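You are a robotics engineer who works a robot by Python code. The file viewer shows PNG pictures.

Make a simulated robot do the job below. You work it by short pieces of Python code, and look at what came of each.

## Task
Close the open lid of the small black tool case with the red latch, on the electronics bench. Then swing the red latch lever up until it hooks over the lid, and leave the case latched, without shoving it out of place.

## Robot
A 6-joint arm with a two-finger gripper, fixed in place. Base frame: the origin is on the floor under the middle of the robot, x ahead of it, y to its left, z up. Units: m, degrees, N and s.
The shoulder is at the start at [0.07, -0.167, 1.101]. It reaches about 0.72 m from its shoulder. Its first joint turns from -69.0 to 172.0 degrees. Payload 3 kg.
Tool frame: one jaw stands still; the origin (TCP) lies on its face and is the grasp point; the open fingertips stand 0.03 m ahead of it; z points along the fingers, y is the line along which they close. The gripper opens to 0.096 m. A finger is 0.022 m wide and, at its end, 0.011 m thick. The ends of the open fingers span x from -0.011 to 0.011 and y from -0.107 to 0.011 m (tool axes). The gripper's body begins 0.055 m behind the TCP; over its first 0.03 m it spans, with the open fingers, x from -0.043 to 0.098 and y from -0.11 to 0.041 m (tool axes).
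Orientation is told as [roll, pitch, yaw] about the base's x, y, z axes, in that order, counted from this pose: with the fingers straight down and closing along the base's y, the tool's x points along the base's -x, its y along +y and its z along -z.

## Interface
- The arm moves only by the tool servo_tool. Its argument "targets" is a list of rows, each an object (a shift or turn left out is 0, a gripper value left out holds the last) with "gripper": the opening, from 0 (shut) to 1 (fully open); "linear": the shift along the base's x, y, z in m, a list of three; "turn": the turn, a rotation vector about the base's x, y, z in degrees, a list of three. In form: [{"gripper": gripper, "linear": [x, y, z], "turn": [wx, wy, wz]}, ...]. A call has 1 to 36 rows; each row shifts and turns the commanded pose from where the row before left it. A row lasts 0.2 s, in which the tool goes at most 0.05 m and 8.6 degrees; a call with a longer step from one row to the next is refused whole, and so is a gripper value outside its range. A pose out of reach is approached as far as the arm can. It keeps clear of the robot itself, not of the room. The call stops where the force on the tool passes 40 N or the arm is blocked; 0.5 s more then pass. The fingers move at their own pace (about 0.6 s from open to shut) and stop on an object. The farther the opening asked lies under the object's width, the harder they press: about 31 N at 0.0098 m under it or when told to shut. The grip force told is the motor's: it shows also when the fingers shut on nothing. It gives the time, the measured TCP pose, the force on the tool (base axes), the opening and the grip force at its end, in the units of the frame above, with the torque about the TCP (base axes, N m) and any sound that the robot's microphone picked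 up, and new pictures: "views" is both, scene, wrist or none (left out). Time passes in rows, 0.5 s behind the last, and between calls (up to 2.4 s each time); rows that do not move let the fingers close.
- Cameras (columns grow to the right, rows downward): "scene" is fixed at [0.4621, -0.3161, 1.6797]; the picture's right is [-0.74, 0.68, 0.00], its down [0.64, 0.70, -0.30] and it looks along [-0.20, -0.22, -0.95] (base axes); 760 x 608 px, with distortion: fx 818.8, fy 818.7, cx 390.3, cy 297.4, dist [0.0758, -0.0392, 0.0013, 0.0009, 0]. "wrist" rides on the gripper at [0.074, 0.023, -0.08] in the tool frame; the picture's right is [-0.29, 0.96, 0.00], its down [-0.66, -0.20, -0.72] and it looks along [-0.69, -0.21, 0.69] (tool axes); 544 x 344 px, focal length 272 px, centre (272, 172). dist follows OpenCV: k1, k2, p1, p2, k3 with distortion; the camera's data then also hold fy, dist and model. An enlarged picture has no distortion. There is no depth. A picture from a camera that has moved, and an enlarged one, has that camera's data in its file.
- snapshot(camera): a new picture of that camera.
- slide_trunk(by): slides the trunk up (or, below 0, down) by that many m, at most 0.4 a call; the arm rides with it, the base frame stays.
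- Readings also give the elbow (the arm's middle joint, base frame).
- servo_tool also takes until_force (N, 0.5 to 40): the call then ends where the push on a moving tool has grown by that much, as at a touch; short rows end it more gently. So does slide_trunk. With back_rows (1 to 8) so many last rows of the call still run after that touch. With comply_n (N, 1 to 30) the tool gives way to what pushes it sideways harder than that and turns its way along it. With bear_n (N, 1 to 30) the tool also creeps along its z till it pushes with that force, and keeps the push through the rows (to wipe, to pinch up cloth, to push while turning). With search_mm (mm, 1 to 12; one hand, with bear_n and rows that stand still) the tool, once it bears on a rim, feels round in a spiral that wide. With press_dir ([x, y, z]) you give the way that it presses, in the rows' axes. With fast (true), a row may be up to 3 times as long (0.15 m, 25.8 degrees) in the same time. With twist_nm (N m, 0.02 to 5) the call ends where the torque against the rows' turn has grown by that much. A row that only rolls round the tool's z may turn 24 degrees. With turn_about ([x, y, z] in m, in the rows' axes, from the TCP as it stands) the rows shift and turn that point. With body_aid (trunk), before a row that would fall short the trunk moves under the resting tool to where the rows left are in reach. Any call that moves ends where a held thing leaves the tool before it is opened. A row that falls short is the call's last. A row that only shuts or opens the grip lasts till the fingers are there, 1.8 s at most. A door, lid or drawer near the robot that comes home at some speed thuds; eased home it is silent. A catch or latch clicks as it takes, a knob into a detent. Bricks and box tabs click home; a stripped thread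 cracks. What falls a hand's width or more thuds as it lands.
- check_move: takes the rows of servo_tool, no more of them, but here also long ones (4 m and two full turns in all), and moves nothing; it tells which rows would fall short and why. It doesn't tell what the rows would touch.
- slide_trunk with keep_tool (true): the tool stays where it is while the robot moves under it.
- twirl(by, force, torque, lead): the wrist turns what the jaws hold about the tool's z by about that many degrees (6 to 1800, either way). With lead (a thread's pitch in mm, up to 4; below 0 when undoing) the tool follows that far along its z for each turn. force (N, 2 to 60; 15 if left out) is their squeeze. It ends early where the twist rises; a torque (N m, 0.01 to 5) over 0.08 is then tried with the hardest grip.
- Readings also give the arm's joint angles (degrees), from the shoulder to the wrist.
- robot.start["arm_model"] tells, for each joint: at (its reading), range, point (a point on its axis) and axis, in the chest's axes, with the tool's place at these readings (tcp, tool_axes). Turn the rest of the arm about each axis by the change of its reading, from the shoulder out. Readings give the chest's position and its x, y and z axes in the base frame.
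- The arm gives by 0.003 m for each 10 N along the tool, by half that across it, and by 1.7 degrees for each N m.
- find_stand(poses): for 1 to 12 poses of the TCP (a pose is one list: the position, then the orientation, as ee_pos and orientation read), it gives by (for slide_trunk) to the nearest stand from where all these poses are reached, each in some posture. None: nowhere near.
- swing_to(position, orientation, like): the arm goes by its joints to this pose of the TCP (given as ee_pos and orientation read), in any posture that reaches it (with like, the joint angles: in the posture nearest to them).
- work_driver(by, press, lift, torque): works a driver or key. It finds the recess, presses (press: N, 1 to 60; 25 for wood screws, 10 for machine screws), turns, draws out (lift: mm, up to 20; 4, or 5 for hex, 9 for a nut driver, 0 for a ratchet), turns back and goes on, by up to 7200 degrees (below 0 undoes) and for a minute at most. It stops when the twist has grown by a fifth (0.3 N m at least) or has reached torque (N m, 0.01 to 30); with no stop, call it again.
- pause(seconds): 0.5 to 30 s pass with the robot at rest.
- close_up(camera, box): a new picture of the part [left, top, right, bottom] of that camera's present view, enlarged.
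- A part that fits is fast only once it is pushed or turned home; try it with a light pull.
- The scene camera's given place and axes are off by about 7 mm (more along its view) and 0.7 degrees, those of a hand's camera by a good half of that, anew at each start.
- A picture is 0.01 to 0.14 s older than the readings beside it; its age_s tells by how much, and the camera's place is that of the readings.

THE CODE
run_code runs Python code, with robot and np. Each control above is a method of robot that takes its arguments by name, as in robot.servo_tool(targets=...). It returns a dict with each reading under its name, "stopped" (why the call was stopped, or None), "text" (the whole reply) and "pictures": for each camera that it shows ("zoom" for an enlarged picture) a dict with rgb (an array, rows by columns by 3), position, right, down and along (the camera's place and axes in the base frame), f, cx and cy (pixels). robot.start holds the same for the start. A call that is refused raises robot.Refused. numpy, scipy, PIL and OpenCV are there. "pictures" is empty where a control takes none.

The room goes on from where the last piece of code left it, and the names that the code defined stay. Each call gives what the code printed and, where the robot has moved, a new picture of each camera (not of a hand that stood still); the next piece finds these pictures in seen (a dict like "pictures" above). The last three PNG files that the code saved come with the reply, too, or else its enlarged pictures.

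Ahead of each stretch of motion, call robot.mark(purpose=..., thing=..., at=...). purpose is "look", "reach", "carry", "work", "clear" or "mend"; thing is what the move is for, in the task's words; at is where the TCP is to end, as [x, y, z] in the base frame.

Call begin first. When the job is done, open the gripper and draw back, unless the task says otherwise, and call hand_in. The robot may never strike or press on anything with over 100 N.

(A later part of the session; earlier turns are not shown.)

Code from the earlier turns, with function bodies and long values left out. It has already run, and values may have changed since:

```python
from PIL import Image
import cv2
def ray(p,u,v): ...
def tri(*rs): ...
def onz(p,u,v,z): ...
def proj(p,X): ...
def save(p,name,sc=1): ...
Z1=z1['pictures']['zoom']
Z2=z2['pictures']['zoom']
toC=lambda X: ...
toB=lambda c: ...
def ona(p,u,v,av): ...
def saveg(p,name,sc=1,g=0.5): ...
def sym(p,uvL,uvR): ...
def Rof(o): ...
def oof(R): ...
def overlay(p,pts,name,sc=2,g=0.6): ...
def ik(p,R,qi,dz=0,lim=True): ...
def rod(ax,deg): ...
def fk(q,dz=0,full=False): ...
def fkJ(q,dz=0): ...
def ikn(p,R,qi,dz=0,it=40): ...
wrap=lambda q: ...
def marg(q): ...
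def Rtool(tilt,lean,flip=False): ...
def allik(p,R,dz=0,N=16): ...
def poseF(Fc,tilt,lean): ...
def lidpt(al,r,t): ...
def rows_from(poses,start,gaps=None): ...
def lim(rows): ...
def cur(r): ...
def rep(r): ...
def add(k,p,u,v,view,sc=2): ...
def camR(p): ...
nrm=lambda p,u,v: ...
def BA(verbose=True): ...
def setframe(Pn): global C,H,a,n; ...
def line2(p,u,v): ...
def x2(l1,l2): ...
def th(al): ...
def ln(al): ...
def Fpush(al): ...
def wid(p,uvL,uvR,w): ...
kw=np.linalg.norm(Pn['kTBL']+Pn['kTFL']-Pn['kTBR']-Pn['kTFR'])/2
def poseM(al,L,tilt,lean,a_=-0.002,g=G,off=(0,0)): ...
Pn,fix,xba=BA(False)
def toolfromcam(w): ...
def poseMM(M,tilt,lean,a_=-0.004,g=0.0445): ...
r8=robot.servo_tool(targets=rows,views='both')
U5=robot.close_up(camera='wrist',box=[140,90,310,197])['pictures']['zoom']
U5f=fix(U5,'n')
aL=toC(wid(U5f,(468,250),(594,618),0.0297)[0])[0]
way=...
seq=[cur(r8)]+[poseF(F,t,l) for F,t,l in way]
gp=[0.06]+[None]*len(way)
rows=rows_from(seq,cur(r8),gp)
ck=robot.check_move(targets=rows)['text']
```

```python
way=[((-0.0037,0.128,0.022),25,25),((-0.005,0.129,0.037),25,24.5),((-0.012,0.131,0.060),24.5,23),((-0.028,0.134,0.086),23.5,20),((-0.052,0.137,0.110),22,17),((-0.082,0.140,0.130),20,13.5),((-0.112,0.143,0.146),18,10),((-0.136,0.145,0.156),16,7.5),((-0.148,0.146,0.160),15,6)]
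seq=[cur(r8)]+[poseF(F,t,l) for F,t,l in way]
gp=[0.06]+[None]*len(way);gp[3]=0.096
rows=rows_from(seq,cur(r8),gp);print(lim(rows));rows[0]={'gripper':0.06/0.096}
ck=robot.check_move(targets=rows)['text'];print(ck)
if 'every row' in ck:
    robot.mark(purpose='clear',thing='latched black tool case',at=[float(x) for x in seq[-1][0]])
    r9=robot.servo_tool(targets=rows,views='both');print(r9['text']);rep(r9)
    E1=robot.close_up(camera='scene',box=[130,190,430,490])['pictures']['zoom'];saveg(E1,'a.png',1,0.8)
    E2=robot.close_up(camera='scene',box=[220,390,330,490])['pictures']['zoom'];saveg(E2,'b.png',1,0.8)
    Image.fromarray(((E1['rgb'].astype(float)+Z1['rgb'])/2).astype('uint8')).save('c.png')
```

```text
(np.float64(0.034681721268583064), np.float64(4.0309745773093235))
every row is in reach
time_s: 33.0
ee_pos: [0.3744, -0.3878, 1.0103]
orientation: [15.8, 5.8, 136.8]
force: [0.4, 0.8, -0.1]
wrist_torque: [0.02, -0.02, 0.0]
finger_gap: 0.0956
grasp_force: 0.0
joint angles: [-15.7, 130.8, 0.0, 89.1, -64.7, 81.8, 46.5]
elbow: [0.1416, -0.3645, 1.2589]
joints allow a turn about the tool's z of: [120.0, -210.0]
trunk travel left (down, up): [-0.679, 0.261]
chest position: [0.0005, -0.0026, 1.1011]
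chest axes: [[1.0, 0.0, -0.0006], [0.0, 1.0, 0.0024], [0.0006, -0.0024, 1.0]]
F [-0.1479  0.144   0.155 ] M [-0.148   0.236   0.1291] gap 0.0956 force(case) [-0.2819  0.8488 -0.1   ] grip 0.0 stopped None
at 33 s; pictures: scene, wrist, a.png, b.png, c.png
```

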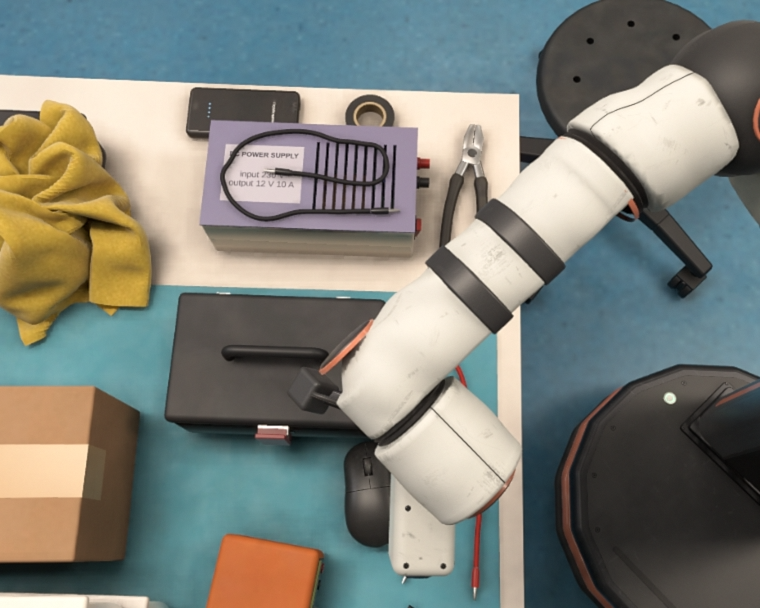

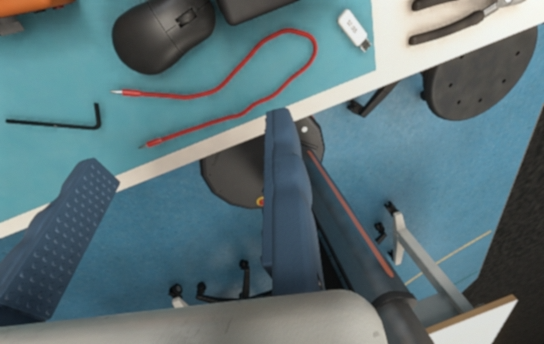

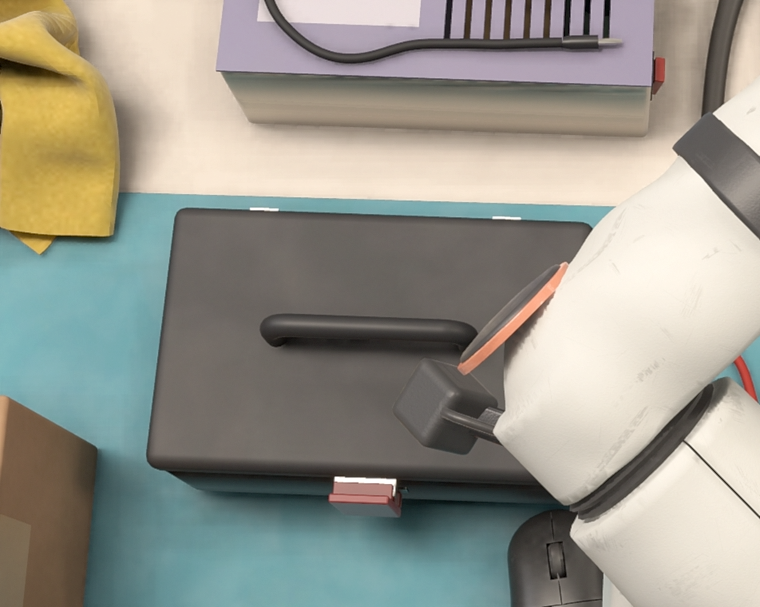

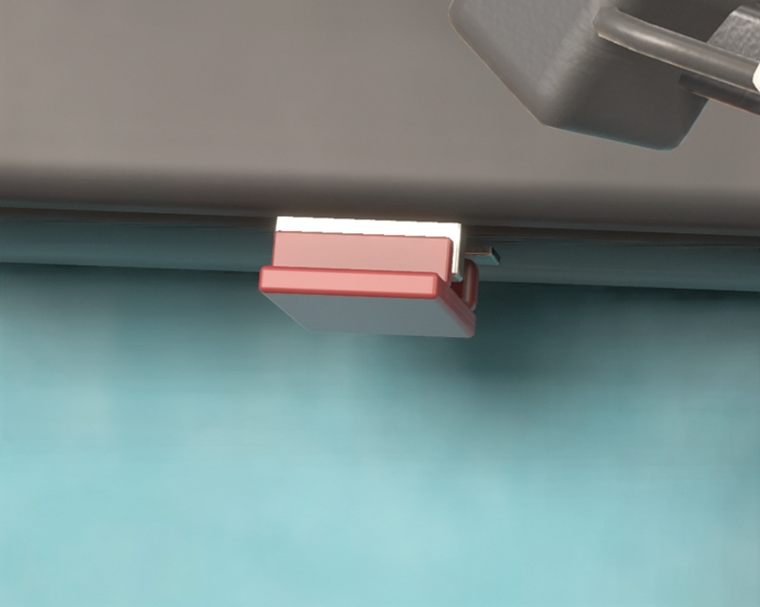

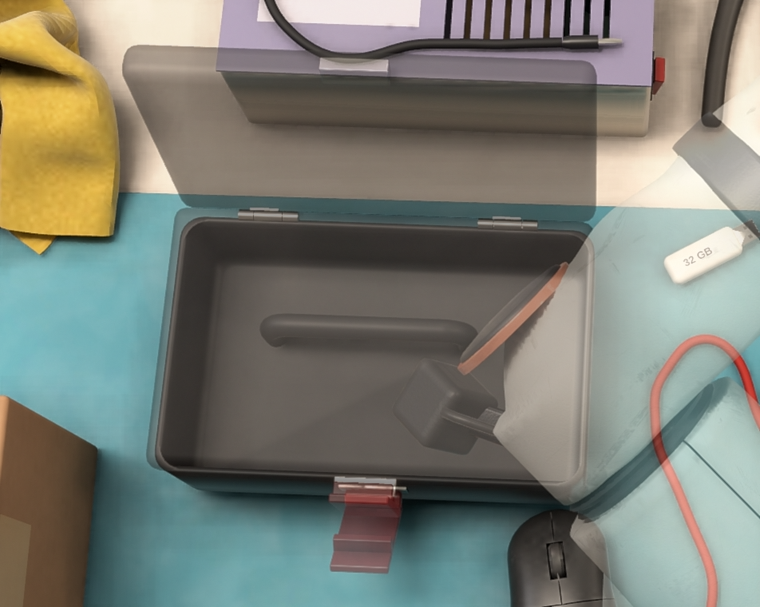

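```python
E2f=fix(E2,'S');Z2f=fix(Z2,'S')
print('tip out',sym(E2f,(260,292),(436,298)));print('root out',sym(E2f,(307,331),(473,337)))
print('plate corner now/before',ona(E2f,499,264,-0.018),ona(Z2f,499,264,-0.018))
g=lambda p:cv2.cvtColor(p['rgb'][243:320,482:560],cv2.COLOR_RGB2GRAY).astype('float32')
print(cv2.phaseCorrelate(g(Z2),g(E2),cv2.createHanningWindow((78,77),cv2.CV_32F)))
```

```text
tip out (array([0.0147, 0.1559, 0.0216]), array([-0.0147,  0.1558,  0.0216]))
root out (array([ 0.0147,  0.1557, -0.0307]), array([-0.0147,  0.1556, -0.0307]))
plate corner now/before [-0.018   0.1422 -0.0339] [-0.018   0.1422 -0.0339]
((0.4144780067334253, -0.732088439566283), 0.5709013712406158)
at 33 s; pictures: none, as the robot has not moved
```

Request:
hand_in()

```text
Handed in.
```

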